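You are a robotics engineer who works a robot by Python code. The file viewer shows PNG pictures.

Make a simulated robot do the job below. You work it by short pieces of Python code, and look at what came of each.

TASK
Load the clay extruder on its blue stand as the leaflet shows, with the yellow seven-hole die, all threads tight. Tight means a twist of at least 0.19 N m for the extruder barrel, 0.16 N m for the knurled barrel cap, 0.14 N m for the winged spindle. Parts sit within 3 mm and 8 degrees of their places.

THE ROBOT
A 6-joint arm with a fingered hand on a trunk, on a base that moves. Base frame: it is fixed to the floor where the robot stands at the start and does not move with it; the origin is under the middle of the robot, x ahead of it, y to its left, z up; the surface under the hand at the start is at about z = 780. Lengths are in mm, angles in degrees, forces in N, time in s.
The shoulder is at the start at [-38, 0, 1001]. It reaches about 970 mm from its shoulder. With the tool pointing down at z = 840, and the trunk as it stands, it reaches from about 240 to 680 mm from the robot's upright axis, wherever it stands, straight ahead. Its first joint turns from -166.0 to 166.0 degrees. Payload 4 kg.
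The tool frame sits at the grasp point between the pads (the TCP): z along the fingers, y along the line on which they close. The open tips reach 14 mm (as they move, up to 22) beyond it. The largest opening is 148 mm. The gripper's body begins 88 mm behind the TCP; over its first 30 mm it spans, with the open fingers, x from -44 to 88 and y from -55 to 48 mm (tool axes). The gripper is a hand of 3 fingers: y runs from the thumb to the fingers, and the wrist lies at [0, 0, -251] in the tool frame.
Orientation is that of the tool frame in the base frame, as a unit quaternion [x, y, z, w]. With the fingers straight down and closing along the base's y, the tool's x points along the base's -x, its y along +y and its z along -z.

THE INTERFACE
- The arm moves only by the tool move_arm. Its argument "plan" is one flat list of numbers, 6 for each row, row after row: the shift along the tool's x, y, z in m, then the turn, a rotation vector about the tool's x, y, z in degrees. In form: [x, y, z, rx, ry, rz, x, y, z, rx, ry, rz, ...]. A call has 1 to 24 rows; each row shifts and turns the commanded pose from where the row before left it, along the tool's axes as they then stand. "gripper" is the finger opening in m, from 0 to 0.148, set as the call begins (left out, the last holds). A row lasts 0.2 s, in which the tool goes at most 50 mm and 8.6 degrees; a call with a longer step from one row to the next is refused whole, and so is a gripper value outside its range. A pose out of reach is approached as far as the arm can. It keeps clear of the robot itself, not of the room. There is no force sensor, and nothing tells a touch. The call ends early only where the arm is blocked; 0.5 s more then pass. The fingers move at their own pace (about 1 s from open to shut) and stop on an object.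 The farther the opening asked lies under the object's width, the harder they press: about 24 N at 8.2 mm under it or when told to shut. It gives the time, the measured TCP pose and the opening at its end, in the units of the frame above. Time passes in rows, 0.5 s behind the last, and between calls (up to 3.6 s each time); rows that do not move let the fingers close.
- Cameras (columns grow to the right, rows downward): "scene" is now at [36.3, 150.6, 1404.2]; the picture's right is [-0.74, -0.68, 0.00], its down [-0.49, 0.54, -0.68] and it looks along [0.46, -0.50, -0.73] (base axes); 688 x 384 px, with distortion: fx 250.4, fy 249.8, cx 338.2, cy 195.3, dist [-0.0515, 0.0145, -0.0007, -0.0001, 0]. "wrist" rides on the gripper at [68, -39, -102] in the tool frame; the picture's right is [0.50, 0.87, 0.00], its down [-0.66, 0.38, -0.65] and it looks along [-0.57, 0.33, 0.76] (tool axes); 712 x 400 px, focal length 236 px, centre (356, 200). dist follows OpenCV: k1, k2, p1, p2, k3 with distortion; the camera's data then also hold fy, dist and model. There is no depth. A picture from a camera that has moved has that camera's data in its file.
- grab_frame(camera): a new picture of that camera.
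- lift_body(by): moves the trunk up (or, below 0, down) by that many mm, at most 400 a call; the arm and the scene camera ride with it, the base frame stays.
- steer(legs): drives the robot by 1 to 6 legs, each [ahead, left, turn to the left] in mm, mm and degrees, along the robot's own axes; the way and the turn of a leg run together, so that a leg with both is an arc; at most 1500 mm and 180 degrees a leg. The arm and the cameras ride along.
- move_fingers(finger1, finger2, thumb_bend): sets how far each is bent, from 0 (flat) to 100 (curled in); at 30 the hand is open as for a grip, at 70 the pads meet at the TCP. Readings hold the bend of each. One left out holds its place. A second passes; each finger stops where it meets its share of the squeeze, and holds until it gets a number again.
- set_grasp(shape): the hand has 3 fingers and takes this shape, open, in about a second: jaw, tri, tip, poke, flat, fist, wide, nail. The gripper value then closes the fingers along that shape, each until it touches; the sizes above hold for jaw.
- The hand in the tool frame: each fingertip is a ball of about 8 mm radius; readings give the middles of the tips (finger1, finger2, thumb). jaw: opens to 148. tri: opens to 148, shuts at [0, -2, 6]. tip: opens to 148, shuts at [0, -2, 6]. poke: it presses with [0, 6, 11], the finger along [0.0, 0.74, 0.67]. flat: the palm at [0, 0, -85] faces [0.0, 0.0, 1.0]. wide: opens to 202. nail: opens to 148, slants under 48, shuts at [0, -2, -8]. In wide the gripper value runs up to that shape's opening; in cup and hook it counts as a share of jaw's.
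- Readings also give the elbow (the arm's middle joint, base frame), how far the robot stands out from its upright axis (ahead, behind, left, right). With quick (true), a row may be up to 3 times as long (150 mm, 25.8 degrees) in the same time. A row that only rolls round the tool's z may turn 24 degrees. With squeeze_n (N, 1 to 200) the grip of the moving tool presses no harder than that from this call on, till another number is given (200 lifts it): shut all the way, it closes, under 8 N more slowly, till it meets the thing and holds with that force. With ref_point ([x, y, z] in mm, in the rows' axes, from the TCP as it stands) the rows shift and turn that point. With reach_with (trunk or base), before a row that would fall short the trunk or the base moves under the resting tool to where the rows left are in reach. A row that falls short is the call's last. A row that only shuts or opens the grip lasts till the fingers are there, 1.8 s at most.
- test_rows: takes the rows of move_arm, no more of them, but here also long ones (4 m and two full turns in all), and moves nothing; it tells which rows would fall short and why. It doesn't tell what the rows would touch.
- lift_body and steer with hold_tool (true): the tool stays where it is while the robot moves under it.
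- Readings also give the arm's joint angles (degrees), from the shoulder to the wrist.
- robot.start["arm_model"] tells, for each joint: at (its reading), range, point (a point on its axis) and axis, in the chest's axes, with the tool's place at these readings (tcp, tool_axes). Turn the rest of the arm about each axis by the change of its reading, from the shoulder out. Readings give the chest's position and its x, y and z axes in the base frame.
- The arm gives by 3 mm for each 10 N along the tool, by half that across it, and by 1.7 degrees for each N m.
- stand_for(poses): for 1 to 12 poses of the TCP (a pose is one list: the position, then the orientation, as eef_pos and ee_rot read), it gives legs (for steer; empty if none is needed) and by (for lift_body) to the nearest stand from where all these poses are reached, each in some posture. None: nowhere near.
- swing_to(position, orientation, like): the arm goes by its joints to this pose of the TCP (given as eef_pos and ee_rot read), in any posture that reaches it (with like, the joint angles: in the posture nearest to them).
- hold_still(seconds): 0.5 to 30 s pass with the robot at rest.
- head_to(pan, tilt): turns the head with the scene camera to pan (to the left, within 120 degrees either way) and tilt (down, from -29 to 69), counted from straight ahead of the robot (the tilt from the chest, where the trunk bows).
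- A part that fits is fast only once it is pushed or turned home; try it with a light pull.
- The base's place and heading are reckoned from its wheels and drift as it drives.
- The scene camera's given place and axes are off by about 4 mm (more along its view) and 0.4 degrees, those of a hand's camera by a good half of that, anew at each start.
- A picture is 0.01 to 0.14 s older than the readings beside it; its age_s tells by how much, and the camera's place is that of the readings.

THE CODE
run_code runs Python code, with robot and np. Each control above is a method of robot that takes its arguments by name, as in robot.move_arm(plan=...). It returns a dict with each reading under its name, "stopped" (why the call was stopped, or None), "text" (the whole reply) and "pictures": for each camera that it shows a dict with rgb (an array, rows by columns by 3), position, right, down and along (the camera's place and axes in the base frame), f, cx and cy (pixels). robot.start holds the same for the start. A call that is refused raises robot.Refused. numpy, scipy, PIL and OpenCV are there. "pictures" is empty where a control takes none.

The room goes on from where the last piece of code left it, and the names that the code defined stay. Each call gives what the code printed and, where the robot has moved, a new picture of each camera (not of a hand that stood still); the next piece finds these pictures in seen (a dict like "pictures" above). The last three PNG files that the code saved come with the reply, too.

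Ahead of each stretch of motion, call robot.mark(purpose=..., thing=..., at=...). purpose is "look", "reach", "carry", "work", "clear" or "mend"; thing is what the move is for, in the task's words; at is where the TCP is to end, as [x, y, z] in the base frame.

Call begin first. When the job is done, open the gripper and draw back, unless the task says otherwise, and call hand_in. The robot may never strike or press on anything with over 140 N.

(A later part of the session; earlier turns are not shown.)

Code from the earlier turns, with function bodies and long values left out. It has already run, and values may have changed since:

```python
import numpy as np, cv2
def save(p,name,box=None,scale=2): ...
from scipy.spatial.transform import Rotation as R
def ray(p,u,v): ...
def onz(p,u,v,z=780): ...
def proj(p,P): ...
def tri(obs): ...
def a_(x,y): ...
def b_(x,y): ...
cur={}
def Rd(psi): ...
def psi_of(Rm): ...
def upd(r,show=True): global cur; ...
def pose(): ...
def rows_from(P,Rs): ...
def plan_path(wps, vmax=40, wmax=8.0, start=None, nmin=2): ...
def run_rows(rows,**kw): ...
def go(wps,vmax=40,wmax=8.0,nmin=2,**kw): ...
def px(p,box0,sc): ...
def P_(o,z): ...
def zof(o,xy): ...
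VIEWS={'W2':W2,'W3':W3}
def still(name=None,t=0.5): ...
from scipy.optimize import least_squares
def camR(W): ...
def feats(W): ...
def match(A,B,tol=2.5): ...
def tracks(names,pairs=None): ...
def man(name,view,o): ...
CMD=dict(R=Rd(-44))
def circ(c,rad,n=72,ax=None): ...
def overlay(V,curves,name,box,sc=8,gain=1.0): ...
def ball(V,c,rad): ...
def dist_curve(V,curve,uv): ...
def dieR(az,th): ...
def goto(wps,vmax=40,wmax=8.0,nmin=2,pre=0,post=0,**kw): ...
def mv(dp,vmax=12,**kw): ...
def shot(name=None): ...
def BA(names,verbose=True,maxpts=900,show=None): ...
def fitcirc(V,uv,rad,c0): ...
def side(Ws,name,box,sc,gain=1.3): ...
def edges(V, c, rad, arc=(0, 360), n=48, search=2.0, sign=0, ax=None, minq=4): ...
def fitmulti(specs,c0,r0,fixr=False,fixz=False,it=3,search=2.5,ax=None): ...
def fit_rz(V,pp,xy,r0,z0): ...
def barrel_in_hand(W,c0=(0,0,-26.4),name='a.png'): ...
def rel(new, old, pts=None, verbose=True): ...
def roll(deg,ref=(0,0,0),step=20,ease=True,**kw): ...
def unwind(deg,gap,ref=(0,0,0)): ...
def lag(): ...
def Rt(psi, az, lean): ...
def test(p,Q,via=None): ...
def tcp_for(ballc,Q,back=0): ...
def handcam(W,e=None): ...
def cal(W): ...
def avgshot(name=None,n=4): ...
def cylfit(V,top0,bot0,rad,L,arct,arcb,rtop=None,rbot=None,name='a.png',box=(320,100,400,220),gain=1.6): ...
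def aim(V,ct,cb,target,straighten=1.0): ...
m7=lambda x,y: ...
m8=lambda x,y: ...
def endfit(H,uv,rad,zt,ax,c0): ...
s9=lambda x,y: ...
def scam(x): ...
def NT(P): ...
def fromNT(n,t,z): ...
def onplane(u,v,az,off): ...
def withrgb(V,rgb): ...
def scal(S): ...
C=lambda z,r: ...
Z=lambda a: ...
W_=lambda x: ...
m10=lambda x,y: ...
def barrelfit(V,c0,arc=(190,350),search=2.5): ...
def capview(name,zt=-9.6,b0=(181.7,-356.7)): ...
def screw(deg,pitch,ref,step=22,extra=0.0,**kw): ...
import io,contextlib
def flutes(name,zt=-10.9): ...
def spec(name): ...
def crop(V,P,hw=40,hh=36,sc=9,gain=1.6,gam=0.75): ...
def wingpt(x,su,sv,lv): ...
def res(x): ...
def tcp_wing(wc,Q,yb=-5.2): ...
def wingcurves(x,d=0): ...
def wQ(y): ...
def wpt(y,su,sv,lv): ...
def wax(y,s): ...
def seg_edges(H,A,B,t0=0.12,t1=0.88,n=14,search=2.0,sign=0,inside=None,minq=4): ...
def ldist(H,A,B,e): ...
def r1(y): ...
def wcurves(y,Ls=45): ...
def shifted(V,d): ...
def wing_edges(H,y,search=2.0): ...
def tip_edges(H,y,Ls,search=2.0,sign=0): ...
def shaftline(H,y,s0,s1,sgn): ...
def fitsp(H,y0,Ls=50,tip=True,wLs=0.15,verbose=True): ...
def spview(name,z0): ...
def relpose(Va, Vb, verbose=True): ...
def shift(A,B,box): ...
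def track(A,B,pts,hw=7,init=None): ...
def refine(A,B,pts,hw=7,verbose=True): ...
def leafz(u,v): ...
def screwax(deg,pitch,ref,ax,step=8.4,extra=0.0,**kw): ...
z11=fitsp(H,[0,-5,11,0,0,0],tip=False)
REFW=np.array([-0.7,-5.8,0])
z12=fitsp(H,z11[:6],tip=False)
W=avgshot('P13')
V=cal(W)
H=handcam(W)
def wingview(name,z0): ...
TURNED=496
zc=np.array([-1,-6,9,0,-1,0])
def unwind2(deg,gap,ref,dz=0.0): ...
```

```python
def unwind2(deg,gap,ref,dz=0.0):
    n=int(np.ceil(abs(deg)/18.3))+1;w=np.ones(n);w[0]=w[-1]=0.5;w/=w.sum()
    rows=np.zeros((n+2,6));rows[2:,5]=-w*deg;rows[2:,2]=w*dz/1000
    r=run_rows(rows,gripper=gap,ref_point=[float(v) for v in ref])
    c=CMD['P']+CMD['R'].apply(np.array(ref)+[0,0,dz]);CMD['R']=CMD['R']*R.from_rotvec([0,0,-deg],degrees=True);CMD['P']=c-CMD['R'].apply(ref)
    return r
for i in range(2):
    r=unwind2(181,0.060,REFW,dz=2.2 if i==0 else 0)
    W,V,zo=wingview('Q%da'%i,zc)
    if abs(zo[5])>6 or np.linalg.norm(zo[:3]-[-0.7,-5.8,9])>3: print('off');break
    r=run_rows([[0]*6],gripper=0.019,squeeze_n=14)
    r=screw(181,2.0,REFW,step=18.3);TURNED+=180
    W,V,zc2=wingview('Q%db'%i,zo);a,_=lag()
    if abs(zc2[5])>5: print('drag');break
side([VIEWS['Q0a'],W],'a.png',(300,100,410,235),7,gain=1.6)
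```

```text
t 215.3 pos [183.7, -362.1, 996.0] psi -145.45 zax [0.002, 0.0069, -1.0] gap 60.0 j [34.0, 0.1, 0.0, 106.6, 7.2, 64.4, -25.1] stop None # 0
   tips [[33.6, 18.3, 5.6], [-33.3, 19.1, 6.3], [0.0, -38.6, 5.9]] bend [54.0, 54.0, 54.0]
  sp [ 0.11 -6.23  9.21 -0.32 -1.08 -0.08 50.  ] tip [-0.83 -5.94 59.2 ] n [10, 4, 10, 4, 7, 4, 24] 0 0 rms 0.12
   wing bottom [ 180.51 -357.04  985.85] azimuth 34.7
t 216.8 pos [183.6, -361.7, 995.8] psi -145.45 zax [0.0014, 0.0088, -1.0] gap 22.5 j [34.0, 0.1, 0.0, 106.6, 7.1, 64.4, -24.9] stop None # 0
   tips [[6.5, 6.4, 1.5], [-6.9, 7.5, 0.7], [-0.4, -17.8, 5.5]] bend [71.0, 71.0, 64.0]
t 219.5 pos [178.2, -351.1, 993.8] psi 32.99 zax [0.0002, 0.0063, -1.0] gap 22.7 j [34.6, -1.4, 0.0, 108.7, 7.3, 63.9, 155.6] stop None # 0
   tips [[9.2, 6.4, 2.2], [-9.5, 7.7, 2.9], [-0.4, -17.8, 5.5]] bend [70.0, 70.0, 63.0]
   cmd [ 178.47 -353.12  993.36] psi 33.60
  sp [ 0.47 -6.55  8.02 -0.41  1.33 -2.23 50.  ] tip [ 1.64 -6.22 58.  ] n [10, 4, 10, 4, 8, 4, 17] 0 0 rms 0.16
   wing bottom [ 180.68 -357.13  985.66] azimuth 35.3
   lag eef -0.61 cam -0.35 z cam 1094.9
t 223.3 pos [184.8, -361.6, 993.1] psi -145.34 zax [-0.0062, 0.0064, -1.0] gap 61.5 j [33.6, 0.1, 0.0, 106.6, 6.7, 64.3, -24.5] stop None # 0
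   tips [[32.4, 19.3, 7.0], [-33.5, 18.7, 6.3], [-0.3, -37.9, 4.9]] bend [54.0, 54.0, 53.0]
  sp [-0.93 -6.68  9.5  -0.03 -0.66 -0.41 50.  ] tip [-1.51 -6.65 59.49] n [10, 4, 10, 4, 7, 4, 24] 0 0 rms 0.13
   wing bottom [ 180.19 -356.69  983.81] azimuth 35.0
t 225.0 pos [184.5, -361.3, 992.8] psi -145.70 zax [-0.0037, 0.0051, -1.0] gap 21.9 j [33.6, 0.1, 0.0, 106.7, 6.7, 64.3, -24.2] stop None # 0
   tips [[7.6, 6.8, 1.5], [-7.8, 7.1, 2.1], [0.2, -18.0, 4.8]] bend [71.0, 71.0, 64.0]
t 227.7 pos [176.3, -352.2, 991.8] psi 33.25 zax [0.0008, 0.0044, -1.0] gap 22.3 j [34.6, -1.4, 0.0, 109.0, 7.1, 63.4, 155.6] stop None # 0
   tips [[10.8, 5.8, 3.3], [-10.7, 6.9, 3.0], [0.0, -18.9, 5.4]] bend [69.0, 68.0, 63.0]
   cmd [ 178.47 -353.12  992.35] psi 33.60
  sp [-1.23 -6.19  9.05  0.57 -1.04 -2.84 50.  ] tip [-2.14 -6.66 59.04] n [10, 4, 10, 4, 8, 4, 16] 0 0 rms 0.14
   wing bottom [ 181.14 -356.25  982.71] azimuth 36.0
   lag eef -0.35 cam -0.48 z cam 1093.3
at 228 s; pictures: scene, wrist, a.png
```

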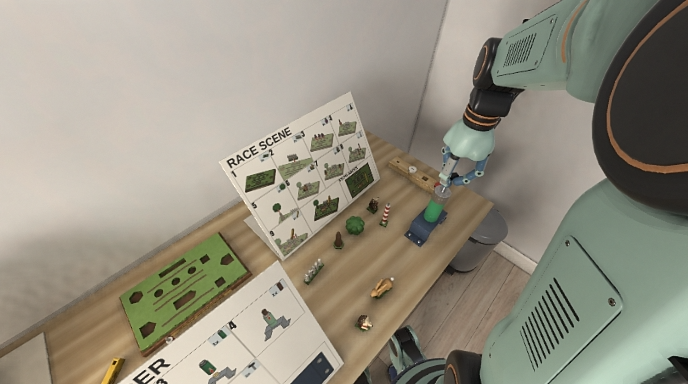

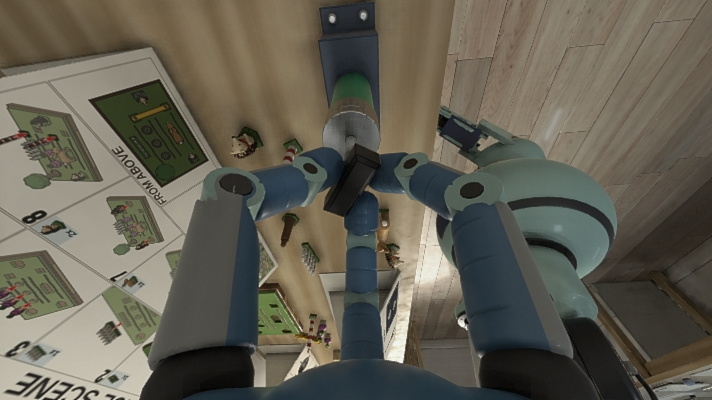

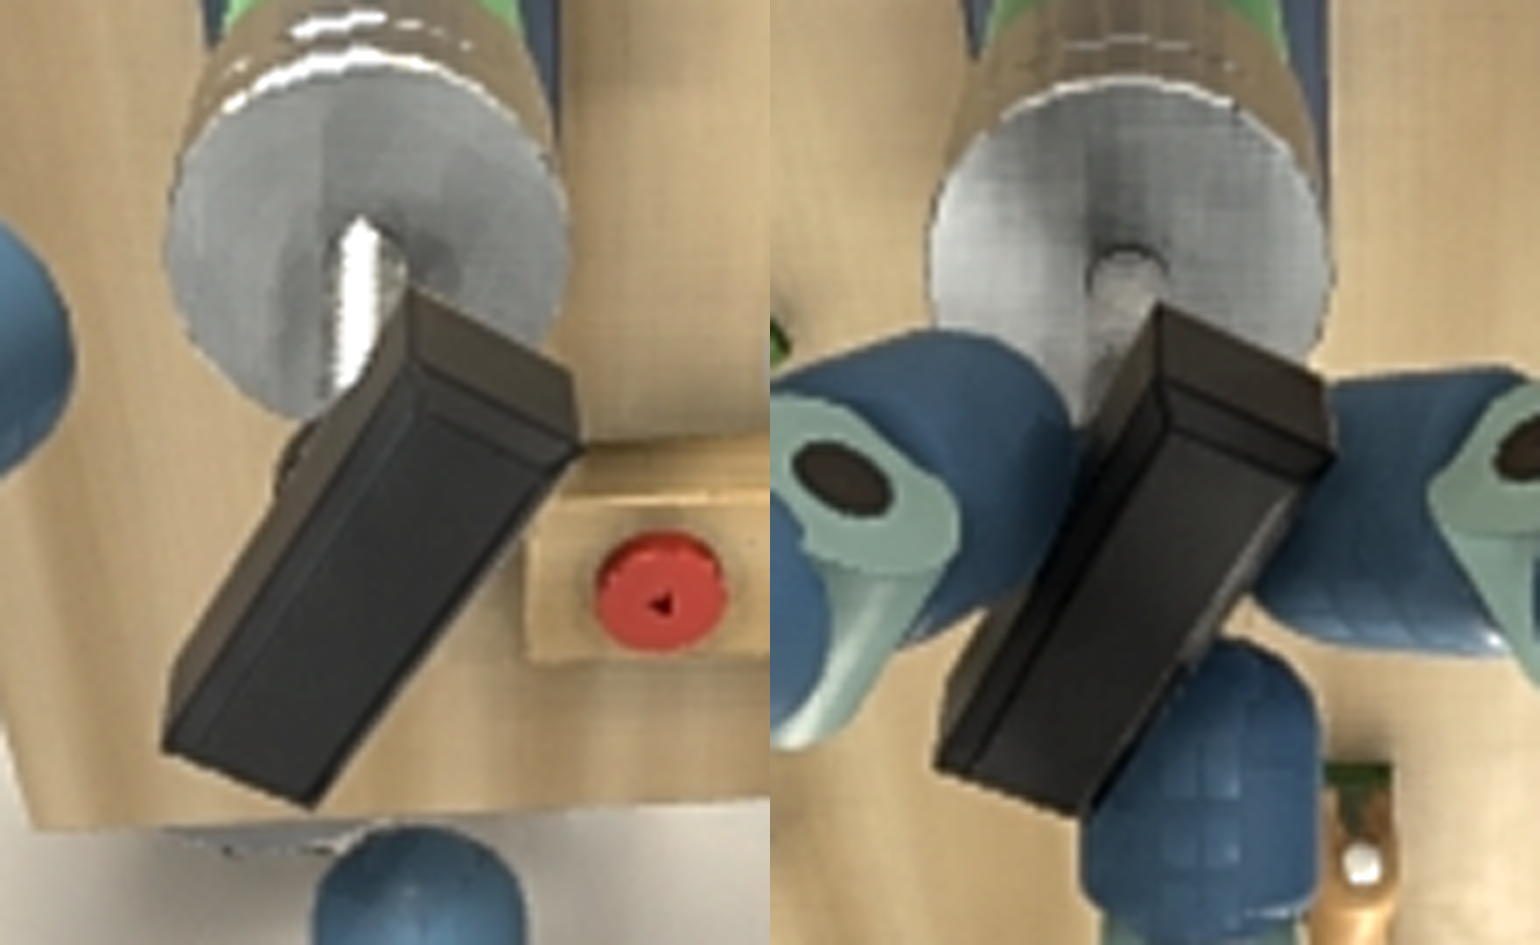

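```python
r=unwind2(180,0.060,REFW,dz=0.3)
W,V,zo=wingview('Q2a',zc)
assert abs(zo[5])<6 and np.linalg.norm(zo[:3]-[-0.7,-5.8,9])<3
r=run_rows([[0]*6],gripper=0.019,squeeze_n=14)
r=screw(150,2.0,REFW,step=18.3)
W,V,zc2=wingview('Q2b',zo+[0,0,0,0,0,-2,0]);a,_=lag()
if abs(zc2[5])<4.5:
    r=screw(31,2.0,REFW,step=16)
    W,V,zc2=wingview('Q2c',zc2);a,_=lag()
side([VIEWS['Q2a'],W],'a.png',(300,100,410,235),7,gain=1.6)
```

```text
t 231.6 pos [184.7, -360.4, 991.2] psi -146.39 zax [0.0021, 0.0069, -1.0] gap 59.2 j [33.8, 0.2, 0.0, 106.7, 7.0, 64.1, -23.9] stop None # 0
   tips [[32.0, 18.9, 5.1], [-32.3, 19.3, 6.6], [-0.1, -38.2, 5.7]] bend [54.0, 54.0, 54.0]
  sp [-0.89 -6.66  9.61  0.3  -1.47 -1.61 50.  ] tip [-2.18 -6.9  59.59] n [10, 4, 10, 4, 7, 4, 24] 0 0 rms 0.15
   wing bottom [ 179.67 -356.38  981.03] azimuth 35.2
t 233.1 pos [184.2, -360.0, 991.2] psi -146.53 zax [0.0021, 0.0069, -1.0] gap 21.2 j [33.8, 0.2, 0.0, 106.7, 7.0, 64.1, -23.6] stop None # 0
   tips [[6.5, 7.0, 2.2], [-6.8, 6.7, 1.5], [0.0, -17.4, 5.3]] bend [71.0, 71.0, 64.0]
t 235.6 pos [174.8, -355.0, 990.3] psi 63.19 zax [0.0013, 0.0055, -1.0] gap 22.1 j [35.0, -0.9, 0.0, 108.5, 7.3, 63.7, 125.1] stop None # 0
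   tips [[10.4, 5.6, 3.4], [-9.7, 7.3, 2.6], [-0.3, -18.7, 5.8]] bend [69.0, 69.0, 63.0]
   cmd [ 176.76 -355.61  991.22] psi 63.60
  sp [-1.81 -5.97 10.92  1.   -0.12 -1.53 50.  ] tip [-1.92 -6.84 60.91] n [10, 4, 10, 4, 8, 4, 24] 0 0 rms 0.21
   wing bottom [ 180.85 -356.18  980.09] azimuth 64.7
   lag eef -0.41 cam -0.40 z cam 1093.0
t 236.5 pos [176.1, -351.5, 990.9] psi 32.05 zax [0.0022, 0.0069, -1.0] gap 22.0 j [34.7, -1.3, 0.0, 109.0, 7.3, 63.5, 156.6] stop None # 0
   tips [[11.2, 7.0, 3.3], [-9.7, 7.3, 2.6], [0.4, -18.5, 5.2]] bend [69.0, 69.0, 64.0]
   cmd [ 178.55 -353.05  991.04] psi 32.60
  sp [-1.82 -5.95 10.48  1.07 -1.75 -1.43 50.  ] tip [-3.35 -6.86 60.44] n [10, 4, 10, 4, 7, 4, 15] 0 0 rms 0.20
   wing bottom [ 180.6  -355.63  981.31] azimuth 33.5
   lag eef -0.55 cam -0.56 z cam 1094.0
at 237 s; pictures: scene, wrist, a.png
```

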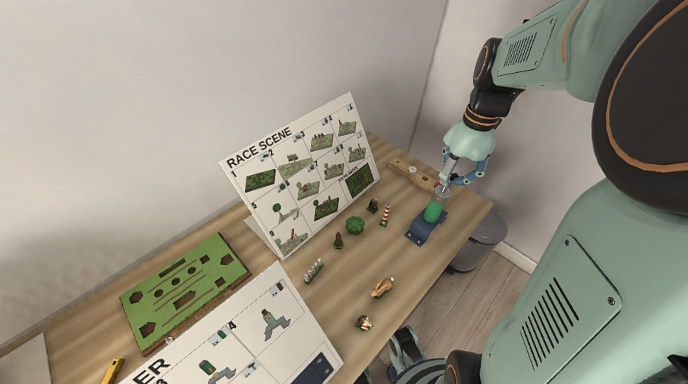

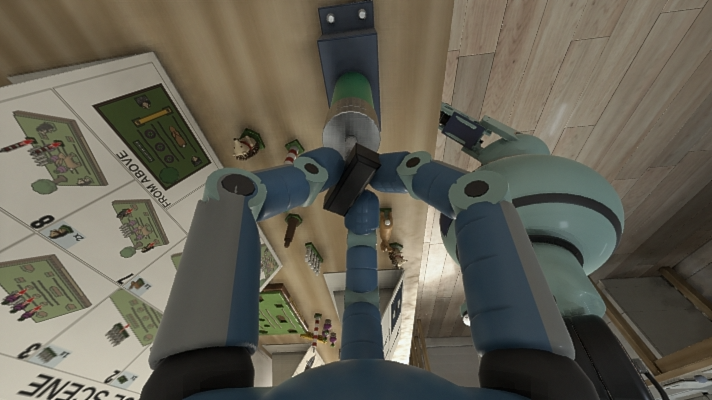

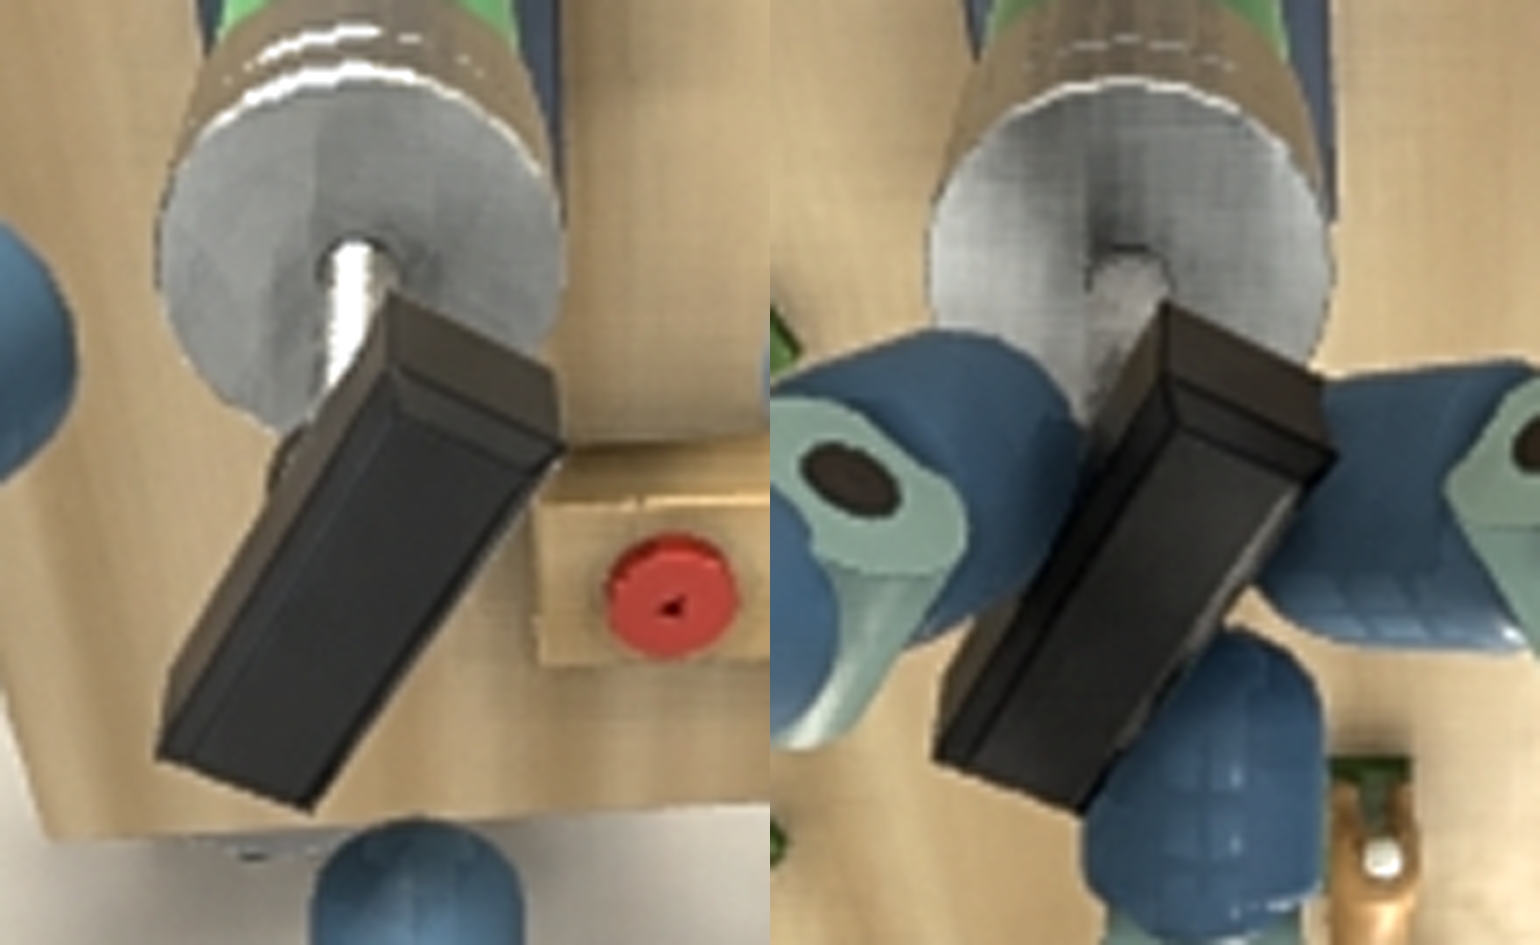

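```python
r=unwind2(180,0.060,REFW,dz=1.2)
W,V,zo=wingview('Q3a',zc)
assert abs(zo[5])<6 and np.linalg.norm(zo[:3]-[-0.7,-5.8,9])<3
r=run_rows([[0]*6],gripper=0.017,squeeze_n=18)
zc2=zo+[0,0,0,0,0,-1.5,0];done=0
for i,d in enumerate([55,45,45,36]):
    r=screw(d,2.3,REFW,step=18.4 if d!=55 else 14);done+=d
    W,V,zc2=wingview('Q3b%d'%i,zc2);a,_=lag()
    if abs(zc2[5])>4.5 or a>0.0: break
print(done)
side([VIEWS['Q3a'],W],'a.png',(300,100,410,235),7,gain=1.6)
```

```text
t 240.4 pos [185.1, -362.0, 989.9] psi -147.23 zax [-0.0017, 0.0058, -1.0] gap 60.4 j [33.7, 0.3, 0.0, 107.0, 6.8, 63.8, -22.9] stop None # 0
   tips [[32.8, 18.6, 6.0], [-32.3, 18.7, 5.8], [0.7, -38.3, 6.2]] bend [54.0, 54.0, 53.0]
  sp [-0.9  -5.95  9.63  0.43 -2.22 -0.57 50.  ] tip [-2.83 -6.32 59.59] n [10, 4, 10, 4, 7, 4, 24] 0 0 rms 0.14
   wing bottom [ 181.54 -357.69  980.04] azimuth 33.3
t 241.9 pos [184.9, -361.7, 989.6] psi -147.48 zax [-0.0042, 0.0071, -1.0] gap 21.8 j [33.7, 0.3, 0.0, 107.0, 6.8, 63.9, -22.7] stop None # 0
   tips [[5.2, 6.8, 2.0], [-6.8, 6.6, 1.1], [0.1, -18.6, 5.3]] bend [71.0, 71.0, 64.0]
t 243.4 pos [179.9, -361.7, 990.5] psi 157.51 zax [0.0019, 0.0098, -1.0] gap 20.4 j [34.7, 0.4, 0.0, 107.0, 7.3, 64.0, 31.1] stop None # 0
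   tips [[7.2, 5.9, 3.0], [-7.6, 6.1, 2.5], [0.1, -18.7, 5.7]] bend [71.0, 70.0, 64.0]
   cmd [ 180.7  -363.19  989.49] psi 157.60
  sp [-0.04 -6.8   8.5  -1.34 -0.47 -2.08 50.  ] tip [-0.43 -5.63 58.48] n [10, 4, 10, 4, 7, 4, 24] 0 0 rms 0.19
   wing bottom [ 182.   -355.97  981.77] azimuth 159.6
   lag eef -0.09 cam -0.00 z cam 1091.9
t 244.9 pos [176.6, -358.5, 989.7] psi 112.27 zax [0.0039, 0.0094, -0.9999] gap 20.6 j [35.1, -0.1, 0.0, 107.8, 7.4, 63.8, 75.9] stop None # 0
   tips [[7.2, 5.9, 3.0], [-8.8, 6.8, 2.1], [-0.2, -18.5, 4.8]] bend [71.0, 70.0, 64.0]
   cmd [ 177.18 -360.43  989.21] psi 112.60
  sp [-0.24 -6.58  8.59 -0.54 -0.   -2.05 50.  ] tip [-0.23 -6.11 58.59] n [10, 4, 10, 4, 6, 4, 24] 0 0 rms 0.14
   wing bottom [ 181.58 -356.76  980.49] azimuth 114.3
   lag eef -0.33 cam -0.30 z cam 1089.9
t 246.1 pos [175.5, -354.9, 989.4] psi 67.16 zax [0.0017, 0.0083, -1.0] gap 20.6 j [35.0, -0.7, 0.0, 108.6, 7.4, 63.6, 121.0] stop None # 0
   tips [[7.2, 5.9, 3.0], [-8.5, 7.5, 1.9], [0.0, -18.0, 4.9]] bend [70.0, 70.0, 64.0]
   cmd [ 176.64 -356.    988.92] psi 67.60
  sp [-0.57 -6.26  9.36  0.13  1.47 -2.26 50.  ] tip [ 0.72 -6.4  59.34] n [10, 4, 10, 4, 7, 4, 22] 0 0 rms 0.19
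   wing bottom [ 180.51 -357.3   980.53] azimuth 69.5
   lag eef -0.44 cam -0.33 z cam 1091.5
t 246.9 pos [178.0, -351.0, 989.4] psi 31.43 zax [0.0033, 0.003, -1.0] gap 20.7 j [34.7, -1.2, 0.0, 109.3, 7.6, 63.1, 157.1] stop None # 0
   tips [[7.2, 5.9, 3.0], [-8.5, 7.5, 1.9], [0.0, -18.0, 4.9]] bend [70.0, 70.0, 64.0]
   cmd [ 178.63 -352.99  988.69] psi 31.60
  sp [-0.21 -6.4   8.12  0.17  0.75 -2.25 50.  ] tip [ 0.44 -6.56 58.11] n [10, 4, 10, 4, 8, 4, 16] 0 0 rms 0.11
   wing bottom [ 180.89 -356.81  981.21] azimuth 33.6
   lag eef -0.17 cam -0.23 z cam 1090.6
181
at 247 s; pictures: scene, wrist, a.png
```

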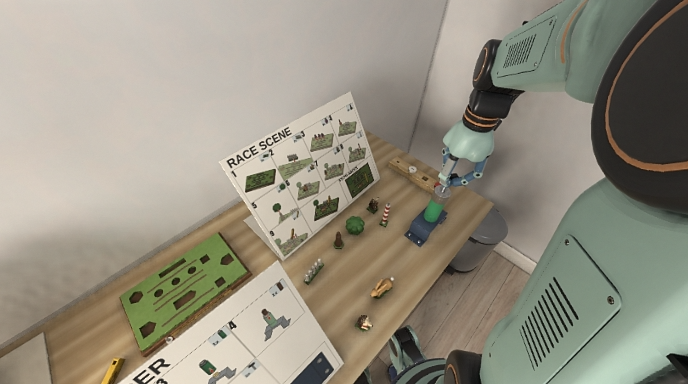

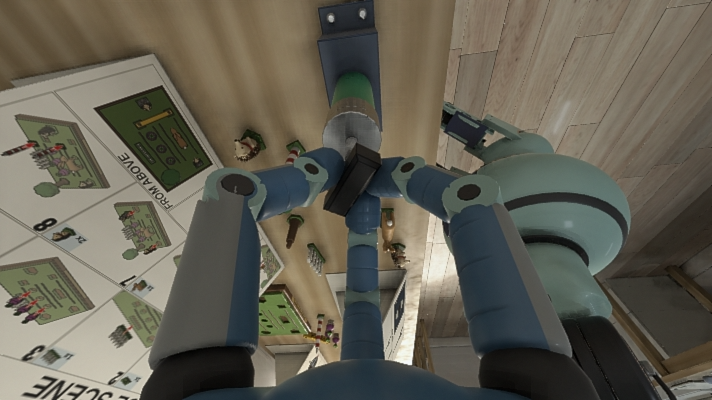

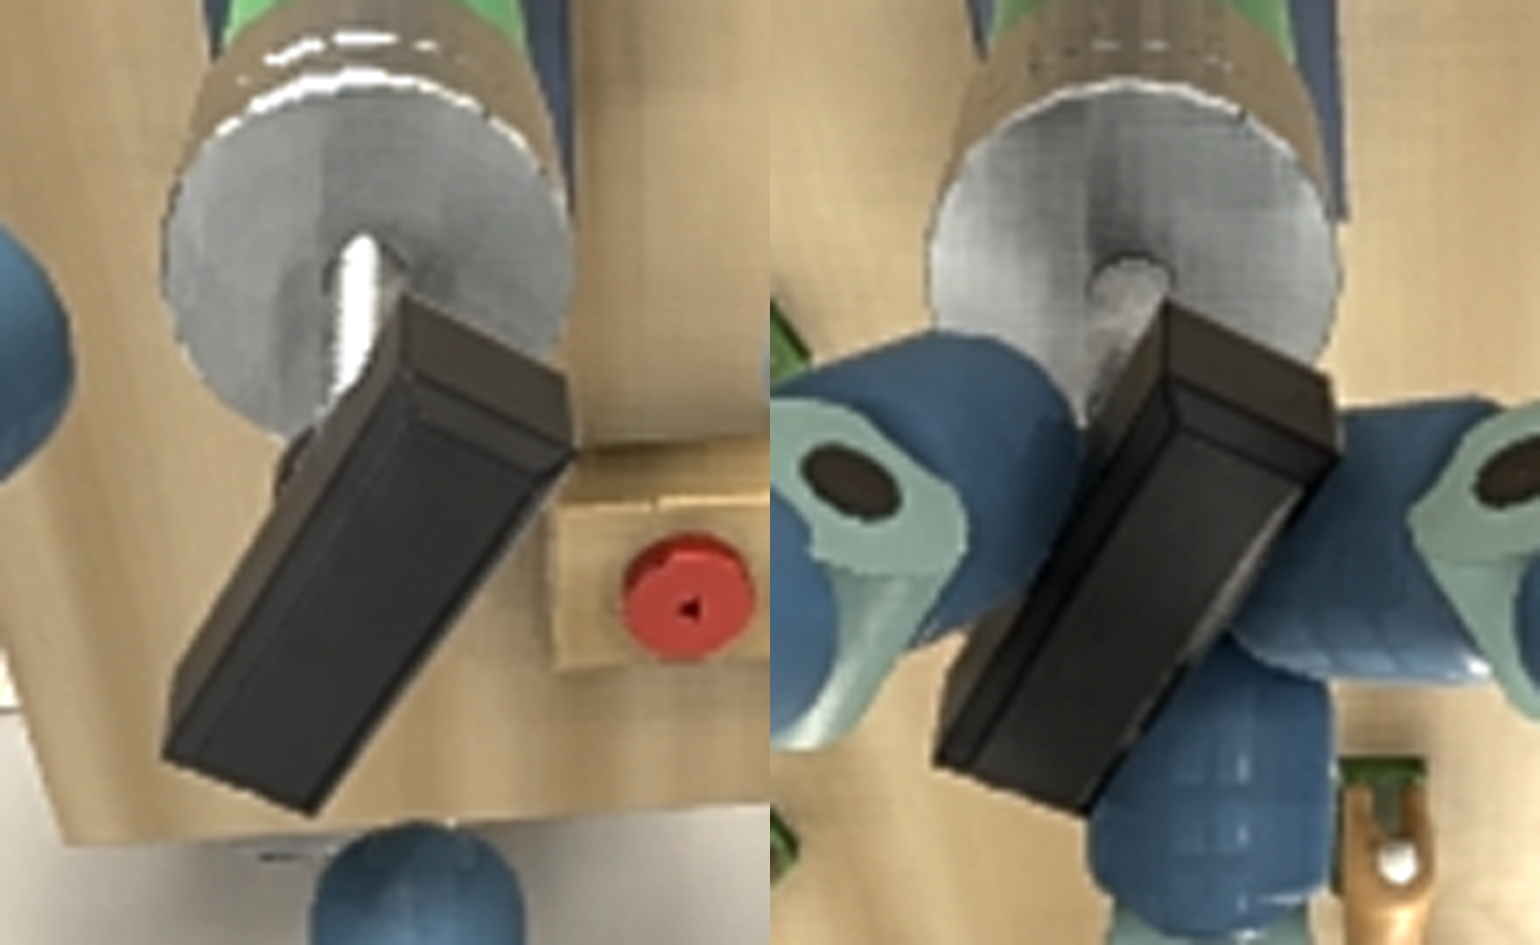

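```python
def height(name,z0=(-0.8,-6.2,9.5,0,0,0),verbose=True):
    W=VIEWS[name];V=cal(W);H=handcam(W)
    up=V['Q'].inv().apply([0,0,-1]);tilt=np.degrees([-up[1],up[0]])
    z=fitsp(H,np.array(z0,float),tip=False,verbose=False)
    E=wing_edges(H,z[:6],1.2);s=45.
    def mk(p): return np.r_[p[:3],tilt,p[3]]
    o=least_squares(lambda p:np.concatenate([ldist(H,wpt(mk(p),*a),wpt(mk(p),*b),e) for a,b,e in E if len(e)]),np.r_[z[:3],z[5]],loss='soft_l1',f_scale=0.25);y=mk(o.x)
    with contextlib.redirect_stdout(io.StringIO()): xo=fitmulti([(H,[(150,390)],0)],wax(y,46),20.3,fixz=True,search=4,ax=wQ(y),it=4)
    q=proj(H,xo[:3])[0];ss=np.linspace(30,56,261);d=[abs(proj(H,wax(y,s))[0,1]-q[1]) for s in ss];s=ss[np.argmin(d)]
    if verbose: print(name,'height over cap %.1f'%s,'lat px %.2f'%(q[0]-proj(H,wax(y,s))[0,0]),'wing z tool %.1f'%y[2],'r %.2f'%xo[3],'az %.1f'%((psi_of(V['Q'])-y[5])%180))
    return s
for k in ['P11','Q0a','Q1a','Q2a','Q3a','P13','Q0b','Q1b','Q2c','Q3b3']: height(k)
```

```text
P11 height over cap 48.6 lat px 0.22 wing z tool 10.9 r 19.99 az 36.3
Q0a height over cap 47.6 lat px 0.18 wing z tool 8.9 r 20.17 az 34.9
Q1a height over cap 46.6 lat px 0.36 wing z tool 9.1 r 20.15 az 35.4
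Q2a height over cap 45.3 lat px 0.35 wing z tool 9.0 r 20.44 az 35.7
Q3a height over cap 44.0 lat px 0.28 wing z tool 8.5 r 20.60 az 34.1
P13 height over cap 47.3 lat px 0.65 wing z tool 11.1 r 19.92 az 35.0
Q0b height over cap 46.1 lat px 0.48 wing z tool 8.6 r 20.07 az 35.0
Q1b height over cap 44.6 lat px 0.55 wing z tool 8.3 r 20.15 az 36.3
Q2c height over cap 43.5 lat px 0.53 wing z tool 9.3 r 20.28 az 34.0
Q3b3 height over cap 42.1 lat px 0.46 wing z tool 8.3 r 20.54 az 33.5
at 247 s; pictures: none, as the robot has not moved
```

```python
TURNED=1217
def quiet(f,*a,**k):
    with contextlib.redirect_stdout(io.StringIO()): return f(*a,**k)
def halfturn(tag,steps=(73,54,54),dz=0.0):
    global TURNED
    quiet(unwind2,180,0.060,REFW,dz=dz)
    W,V,zo=quiet(wingview,tag+'a',zc);height(tag+'a');print('  open',zo[:6].round(1),'j7',cur['joint angles'][-1])
    if not(abs(zo[5])<6 and np.linalg.norm(zo[:3]-[-0.7,-5.8,9])<3): return 'off'
    quiet(run_rows,[[0]*6],gripper=0.017,squeeze_n=18)
    z=zo+[0,0,0,0,0,-1.5,0]
    for i,d in enumerate(steps):
        quiet(screw,d,2.4,REFW,step=18.3);TURNED+=d
        W,V,z=quiet(wingview,tag+'b%d'%i,z);a,_=quiet(lag)
        mid=np.abs(W['rgb'][150:215,322:385].astype(float)-VIEWS['Q3b3']['rgb'][150:215,322:385]).mean()
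        print('  ',TURNED,'wing lag %.1f'%-z[5],'wrist lag %.2f'%a,'tips',cur['fingertips'],'diff %.1f'%mid)
        if abs(z[5])>4.2 or a>0.15 or cur['stopped']: return 'drag'
    return 'free'
for tag in ['Q4','Q5']:
    s=halfturn(tag,steps=(72,54,54));print(s)
    if s!='free': break
W=shot();side([VIEWS[tag+'a'],W],'a.png',(300,100,410,235),7,gain=1.6)
```

```text
Q4a height over cap 42.2 lat px 0.34 wing z tool 8.7 r 21.00 az 33.4
  open [-0.7 -6.3  9.1  0.1 -0.8 -1.2] j7 -22.0
   1289 wing lag 2.1 wrist lag -0.25 tips [[10.7, 6.9, 4.0], [-10.0, 7.2, 3.6], [-0.1, -17.2, 5.7]] diff 16.7
   1343 wing lag 1.4 wrist lag -0.47 tips [[10.8, 7.7, 3.1], [-10.0, 7.2, 3.6], [-0.1, -17.2, 5.7]] diff 14.4
   1397 wing lag 1.5 wrist lag -0.27 tips [[10.8, 7.7, 3.1], [-10.0, 7.2, 3.6], [-0.1, -17.2, 5.7]] diff 5.9
free
Q5a height over cap 41.1 lat px 0.48 wing z tool 8.5 r 20.96 az 33.3
  open [-1.3 -6.8  9.1 -0.1 -0.8 -1.5] j7 -21.4
   1469 wing lag 4.9 wrist lag 0.22 tips [[12.3, 3.2, 2.4], [-2.9, 10.2, 0.9], [0.1, -18.6, 6.2]] diff 26.0
drag
at 263 s; pictures: scene, wrist, a.png
```

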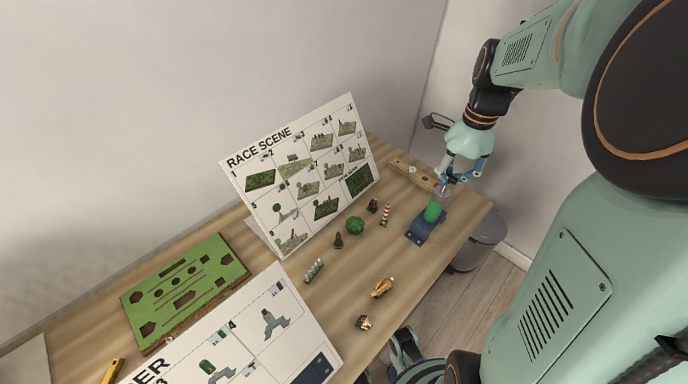

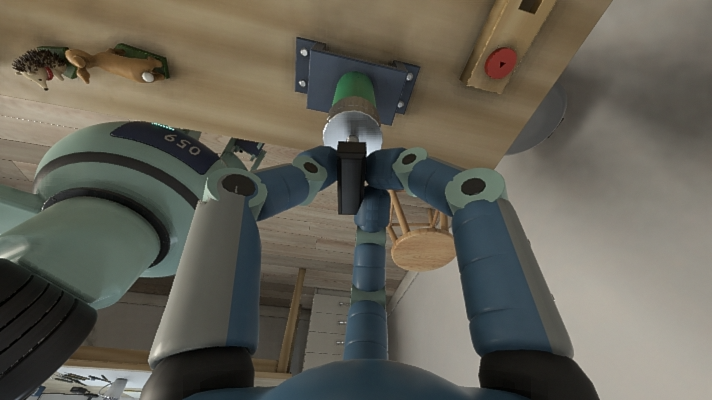

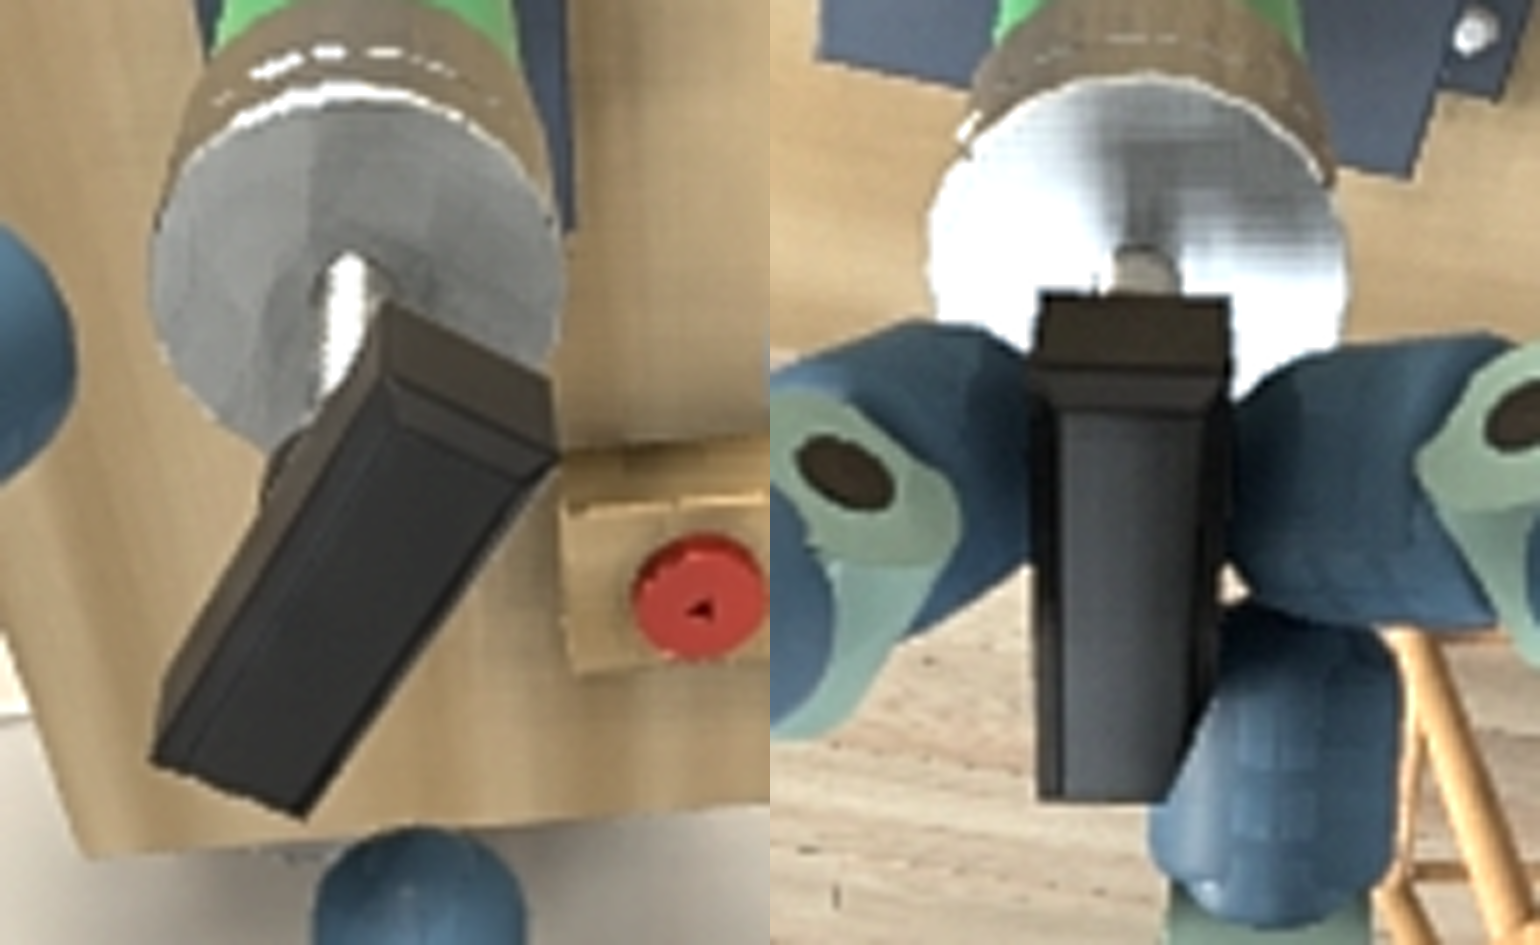

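```python
def wingaz(W,z0):
    V=cal(W);H=handcam(W)
    up=V['Q'].inv().apply([0,0,-1]);tilt=np.degrees([-up[1],up[0]])
    def mk(p): return np.r_[p[:3],(R.from_rotvec(np.r_[tilt,0],degrees=True)*R.from_rotvec([0,0,p[3]],degrees=True)).as_rotvec(degrees=True)]
    p=np.array(z0,float)
    for s in (3.5,2.0,1.2):
        y=mk(p);ctr=wpt(y,0,0,1);E=[]
        for a,b,t0,t1,n in [((-1,-1,0),(-1,1,0),.1,.9,12),((1,1,1),(1,-1,1),.15,.9,10),((-1,-1,1),(1,-1,1),.55,.97,12),((-1,1,0),(-1,1,1),.15,.8,5),((-1,-1,0),(-1,-1,1),.1,.5,3)]:
            E.append((a,b,seg_edges(H,wpt(y,*a),wpt(y,*b),t0,t1,n,s,sign=1,inside=ctr,minq=3)))
        o=least_squares(lambda p:np.r_[np.concatenate([ldist(H,wpt(mk(p),*a),wpt(mk(p),*b),e) for a,b,e in E if len(e)]),(p[2]-z0[2])*0.3],p,loss='soft_l1',f_scale=0.25);p=o.x
    print('  wing',p.round(2),'azimuth %.1f'%((psi_of(V['Q'])-p[3])%180),'rms %.2f'%np.sqrt(np.mean(o.fun**2)));return p,mk(p)
p1,y1=wingaz(VIEWS['Q5b0'],[-0.7,-6,9,-28])
r=roll(12,ref=REFW,step=6,ease=False)
W=avgshot('Q5c');a,_=lag()
p2,y2=wingaz(W,p1+[0,0,0,-9])
overlay(handcam(W),wcurves(y2)[:3],'a.png',(300,100,410,235),sc=7,gain=1.6)
```

```text
wing [  1.3   -6.68   7.65 -28.14] azimuth 167.9 rms 0.17
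t 264.2 pos [174.2, -358.2, 987.6] psi 128.46 zax [-0.0011, 0.0116, -0.9999] gap 19.2 j [35.0, 0.2, 0.0, 107.9, 7.3, 63.5, 59.8] stop None # 0
   tips [[12.3, 3.2, 2.4], [1.5, 11.9, 0.3], [0.2, -20.3, 5.3]] bend [69.0, 73.0, 64.0]
   cmd [ 178.1  -361.65  987.01] psi 127.60
   lag eef 0.86 cam 0.92 z cam 1087.7
  wing [  2.4   -6.88   7.75 -38.66] azimuth 167.1 rms 0.24
at 264 s; pictures: scene, wrist, a.png
```

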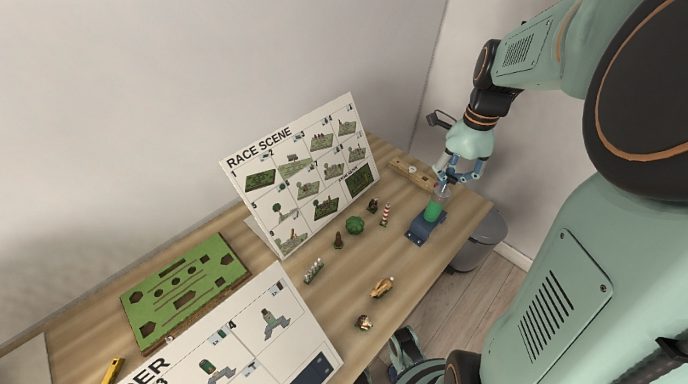

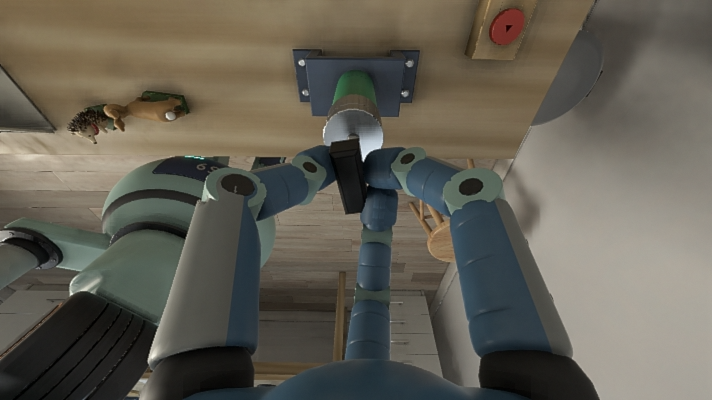

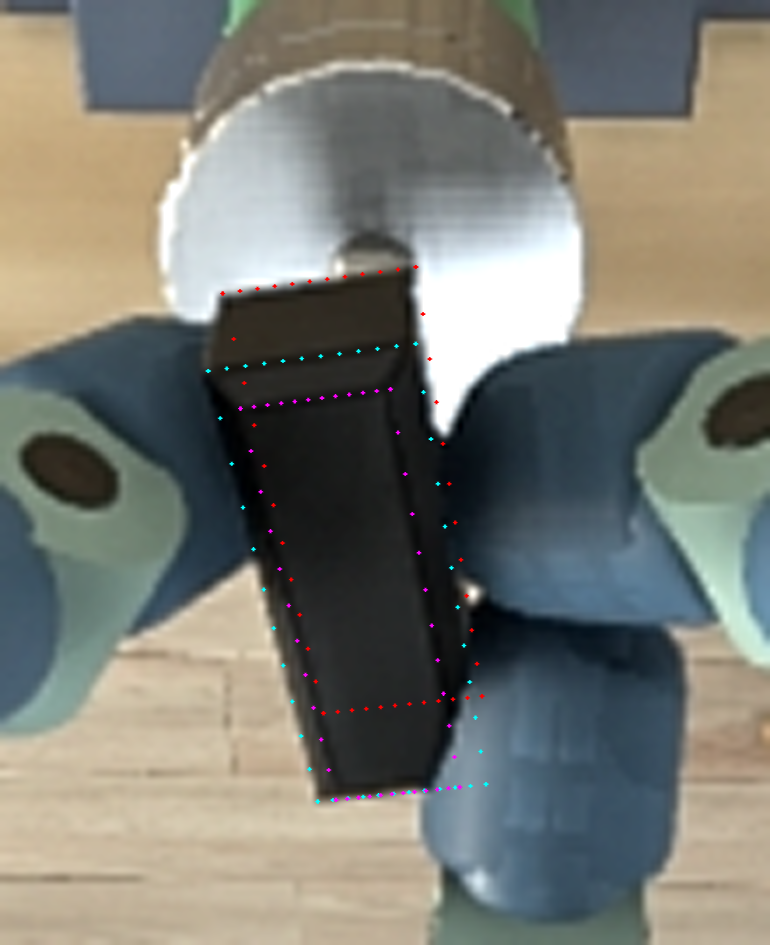

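```python
robot.mark(purpose='clear',thing='winged spindle',at=[170,-320,1075])
r=run_rows([[0,0,0,0,0,-12],[0,0,0,0,0,-12],[0,0,0,0,0,-6],[0]*6],gripper=0.066,ref_point=[float(v) for v in REFW])
c=CMD['P']+CMD['R'].apply(REFW);CMD['R']=CMD['R']*R.from_rotvec([0,0,-30],degrees=True);CMD['P']=c-CMD['R'].apply(REFW)
W=avgshot('F0');V=cal(W)
p3,y3=wingaz(W,[-0.5,-6,8,psi_of(V['Q'])-167.3])
overlay(handcam(W),wcurves(y3)[:3],'a.png',(300,100,410,235),sc=7,gain=1.6)
```

```text
t 265.5 pos [180.4, -363.3, 987.9] psi 157.74 zax [-0.0, 0.0102, -0.9999] gap 66.2 j [34.6, 0.4, 0.0, 107.3, 7.3, 63.4, 31.1] stop None # 0
   tips [[34.7, 20.0, 6.3], [-34.2, 21.2, 5.8], [0.1, -40.2, 6.0]] bend [53.0, 53.0, 52.0]
  wing [ -0.51  -6.94   7.9  -10.13] azimuth 167.7 rms 0.41
at 265 s; pictures: scene, wrist, a.png
```

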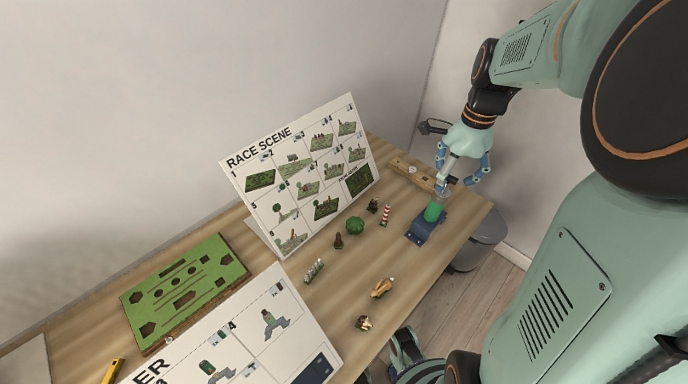

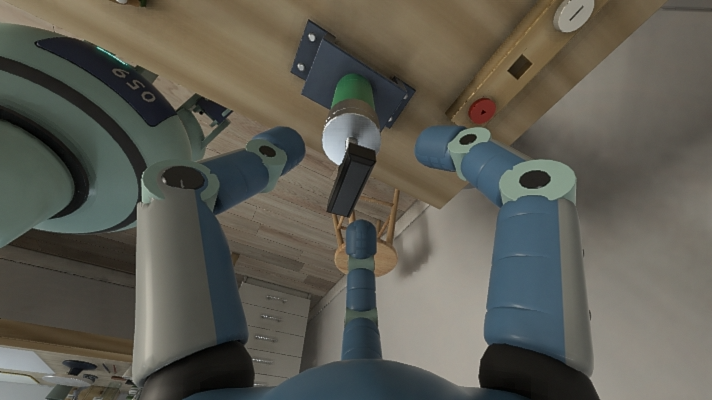

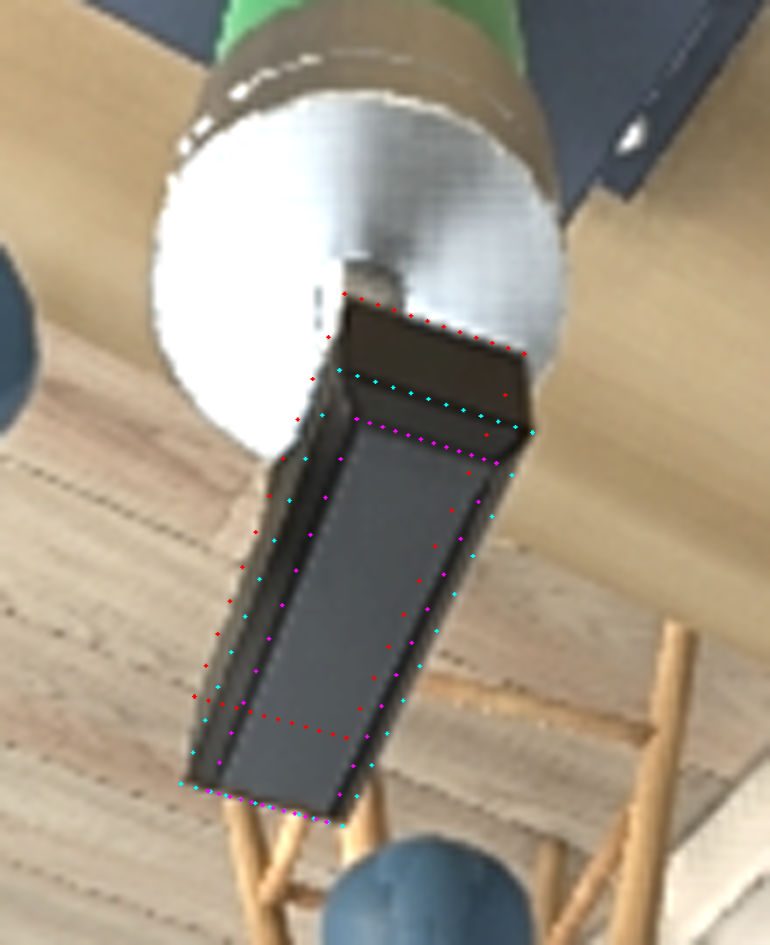

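```python
CMD['P']=V['P'].copy()
robot.mark(purpose='clear',thing='clay extruder',at=[250,-325,1085])
r=goto([(CMD['P']+[0,0,42],None),([250,-325,1085],None)],vmax=35,gripper=0.09)
W=avgshot('F1');S=robot.grab_frame(camera='scene')['pictures']['scene']
save(W,'a.png',box=(240,60,480,280),scale=5)
side([VIEWS['SC0'],S],'b.png',(270,120,500,345),3,gain=1.1)
save(S,'c.png',box=(390,150,480,260),scale=9)
```

```text
t 266.9 pos [249.1, -323.1, 1086.2] psi 157.51 zax [-0.0008, 0.0063, -1.0] gap 89.0 j [23.6, -5.6, 0.0, 97.0, 4.7, 78.6, 44.4] stop None # 0
   tips [[45.9, 26.1, 5.8], [-44.3, 26.2, 6.5], [-0.5, -52.6, 5.3]] bend [46.0, 46.0, 45.0]
   cmd [ 250. -325. 1085.]
at 267 s; pictures: scene, wrist, a.png, b.png, c.png
```

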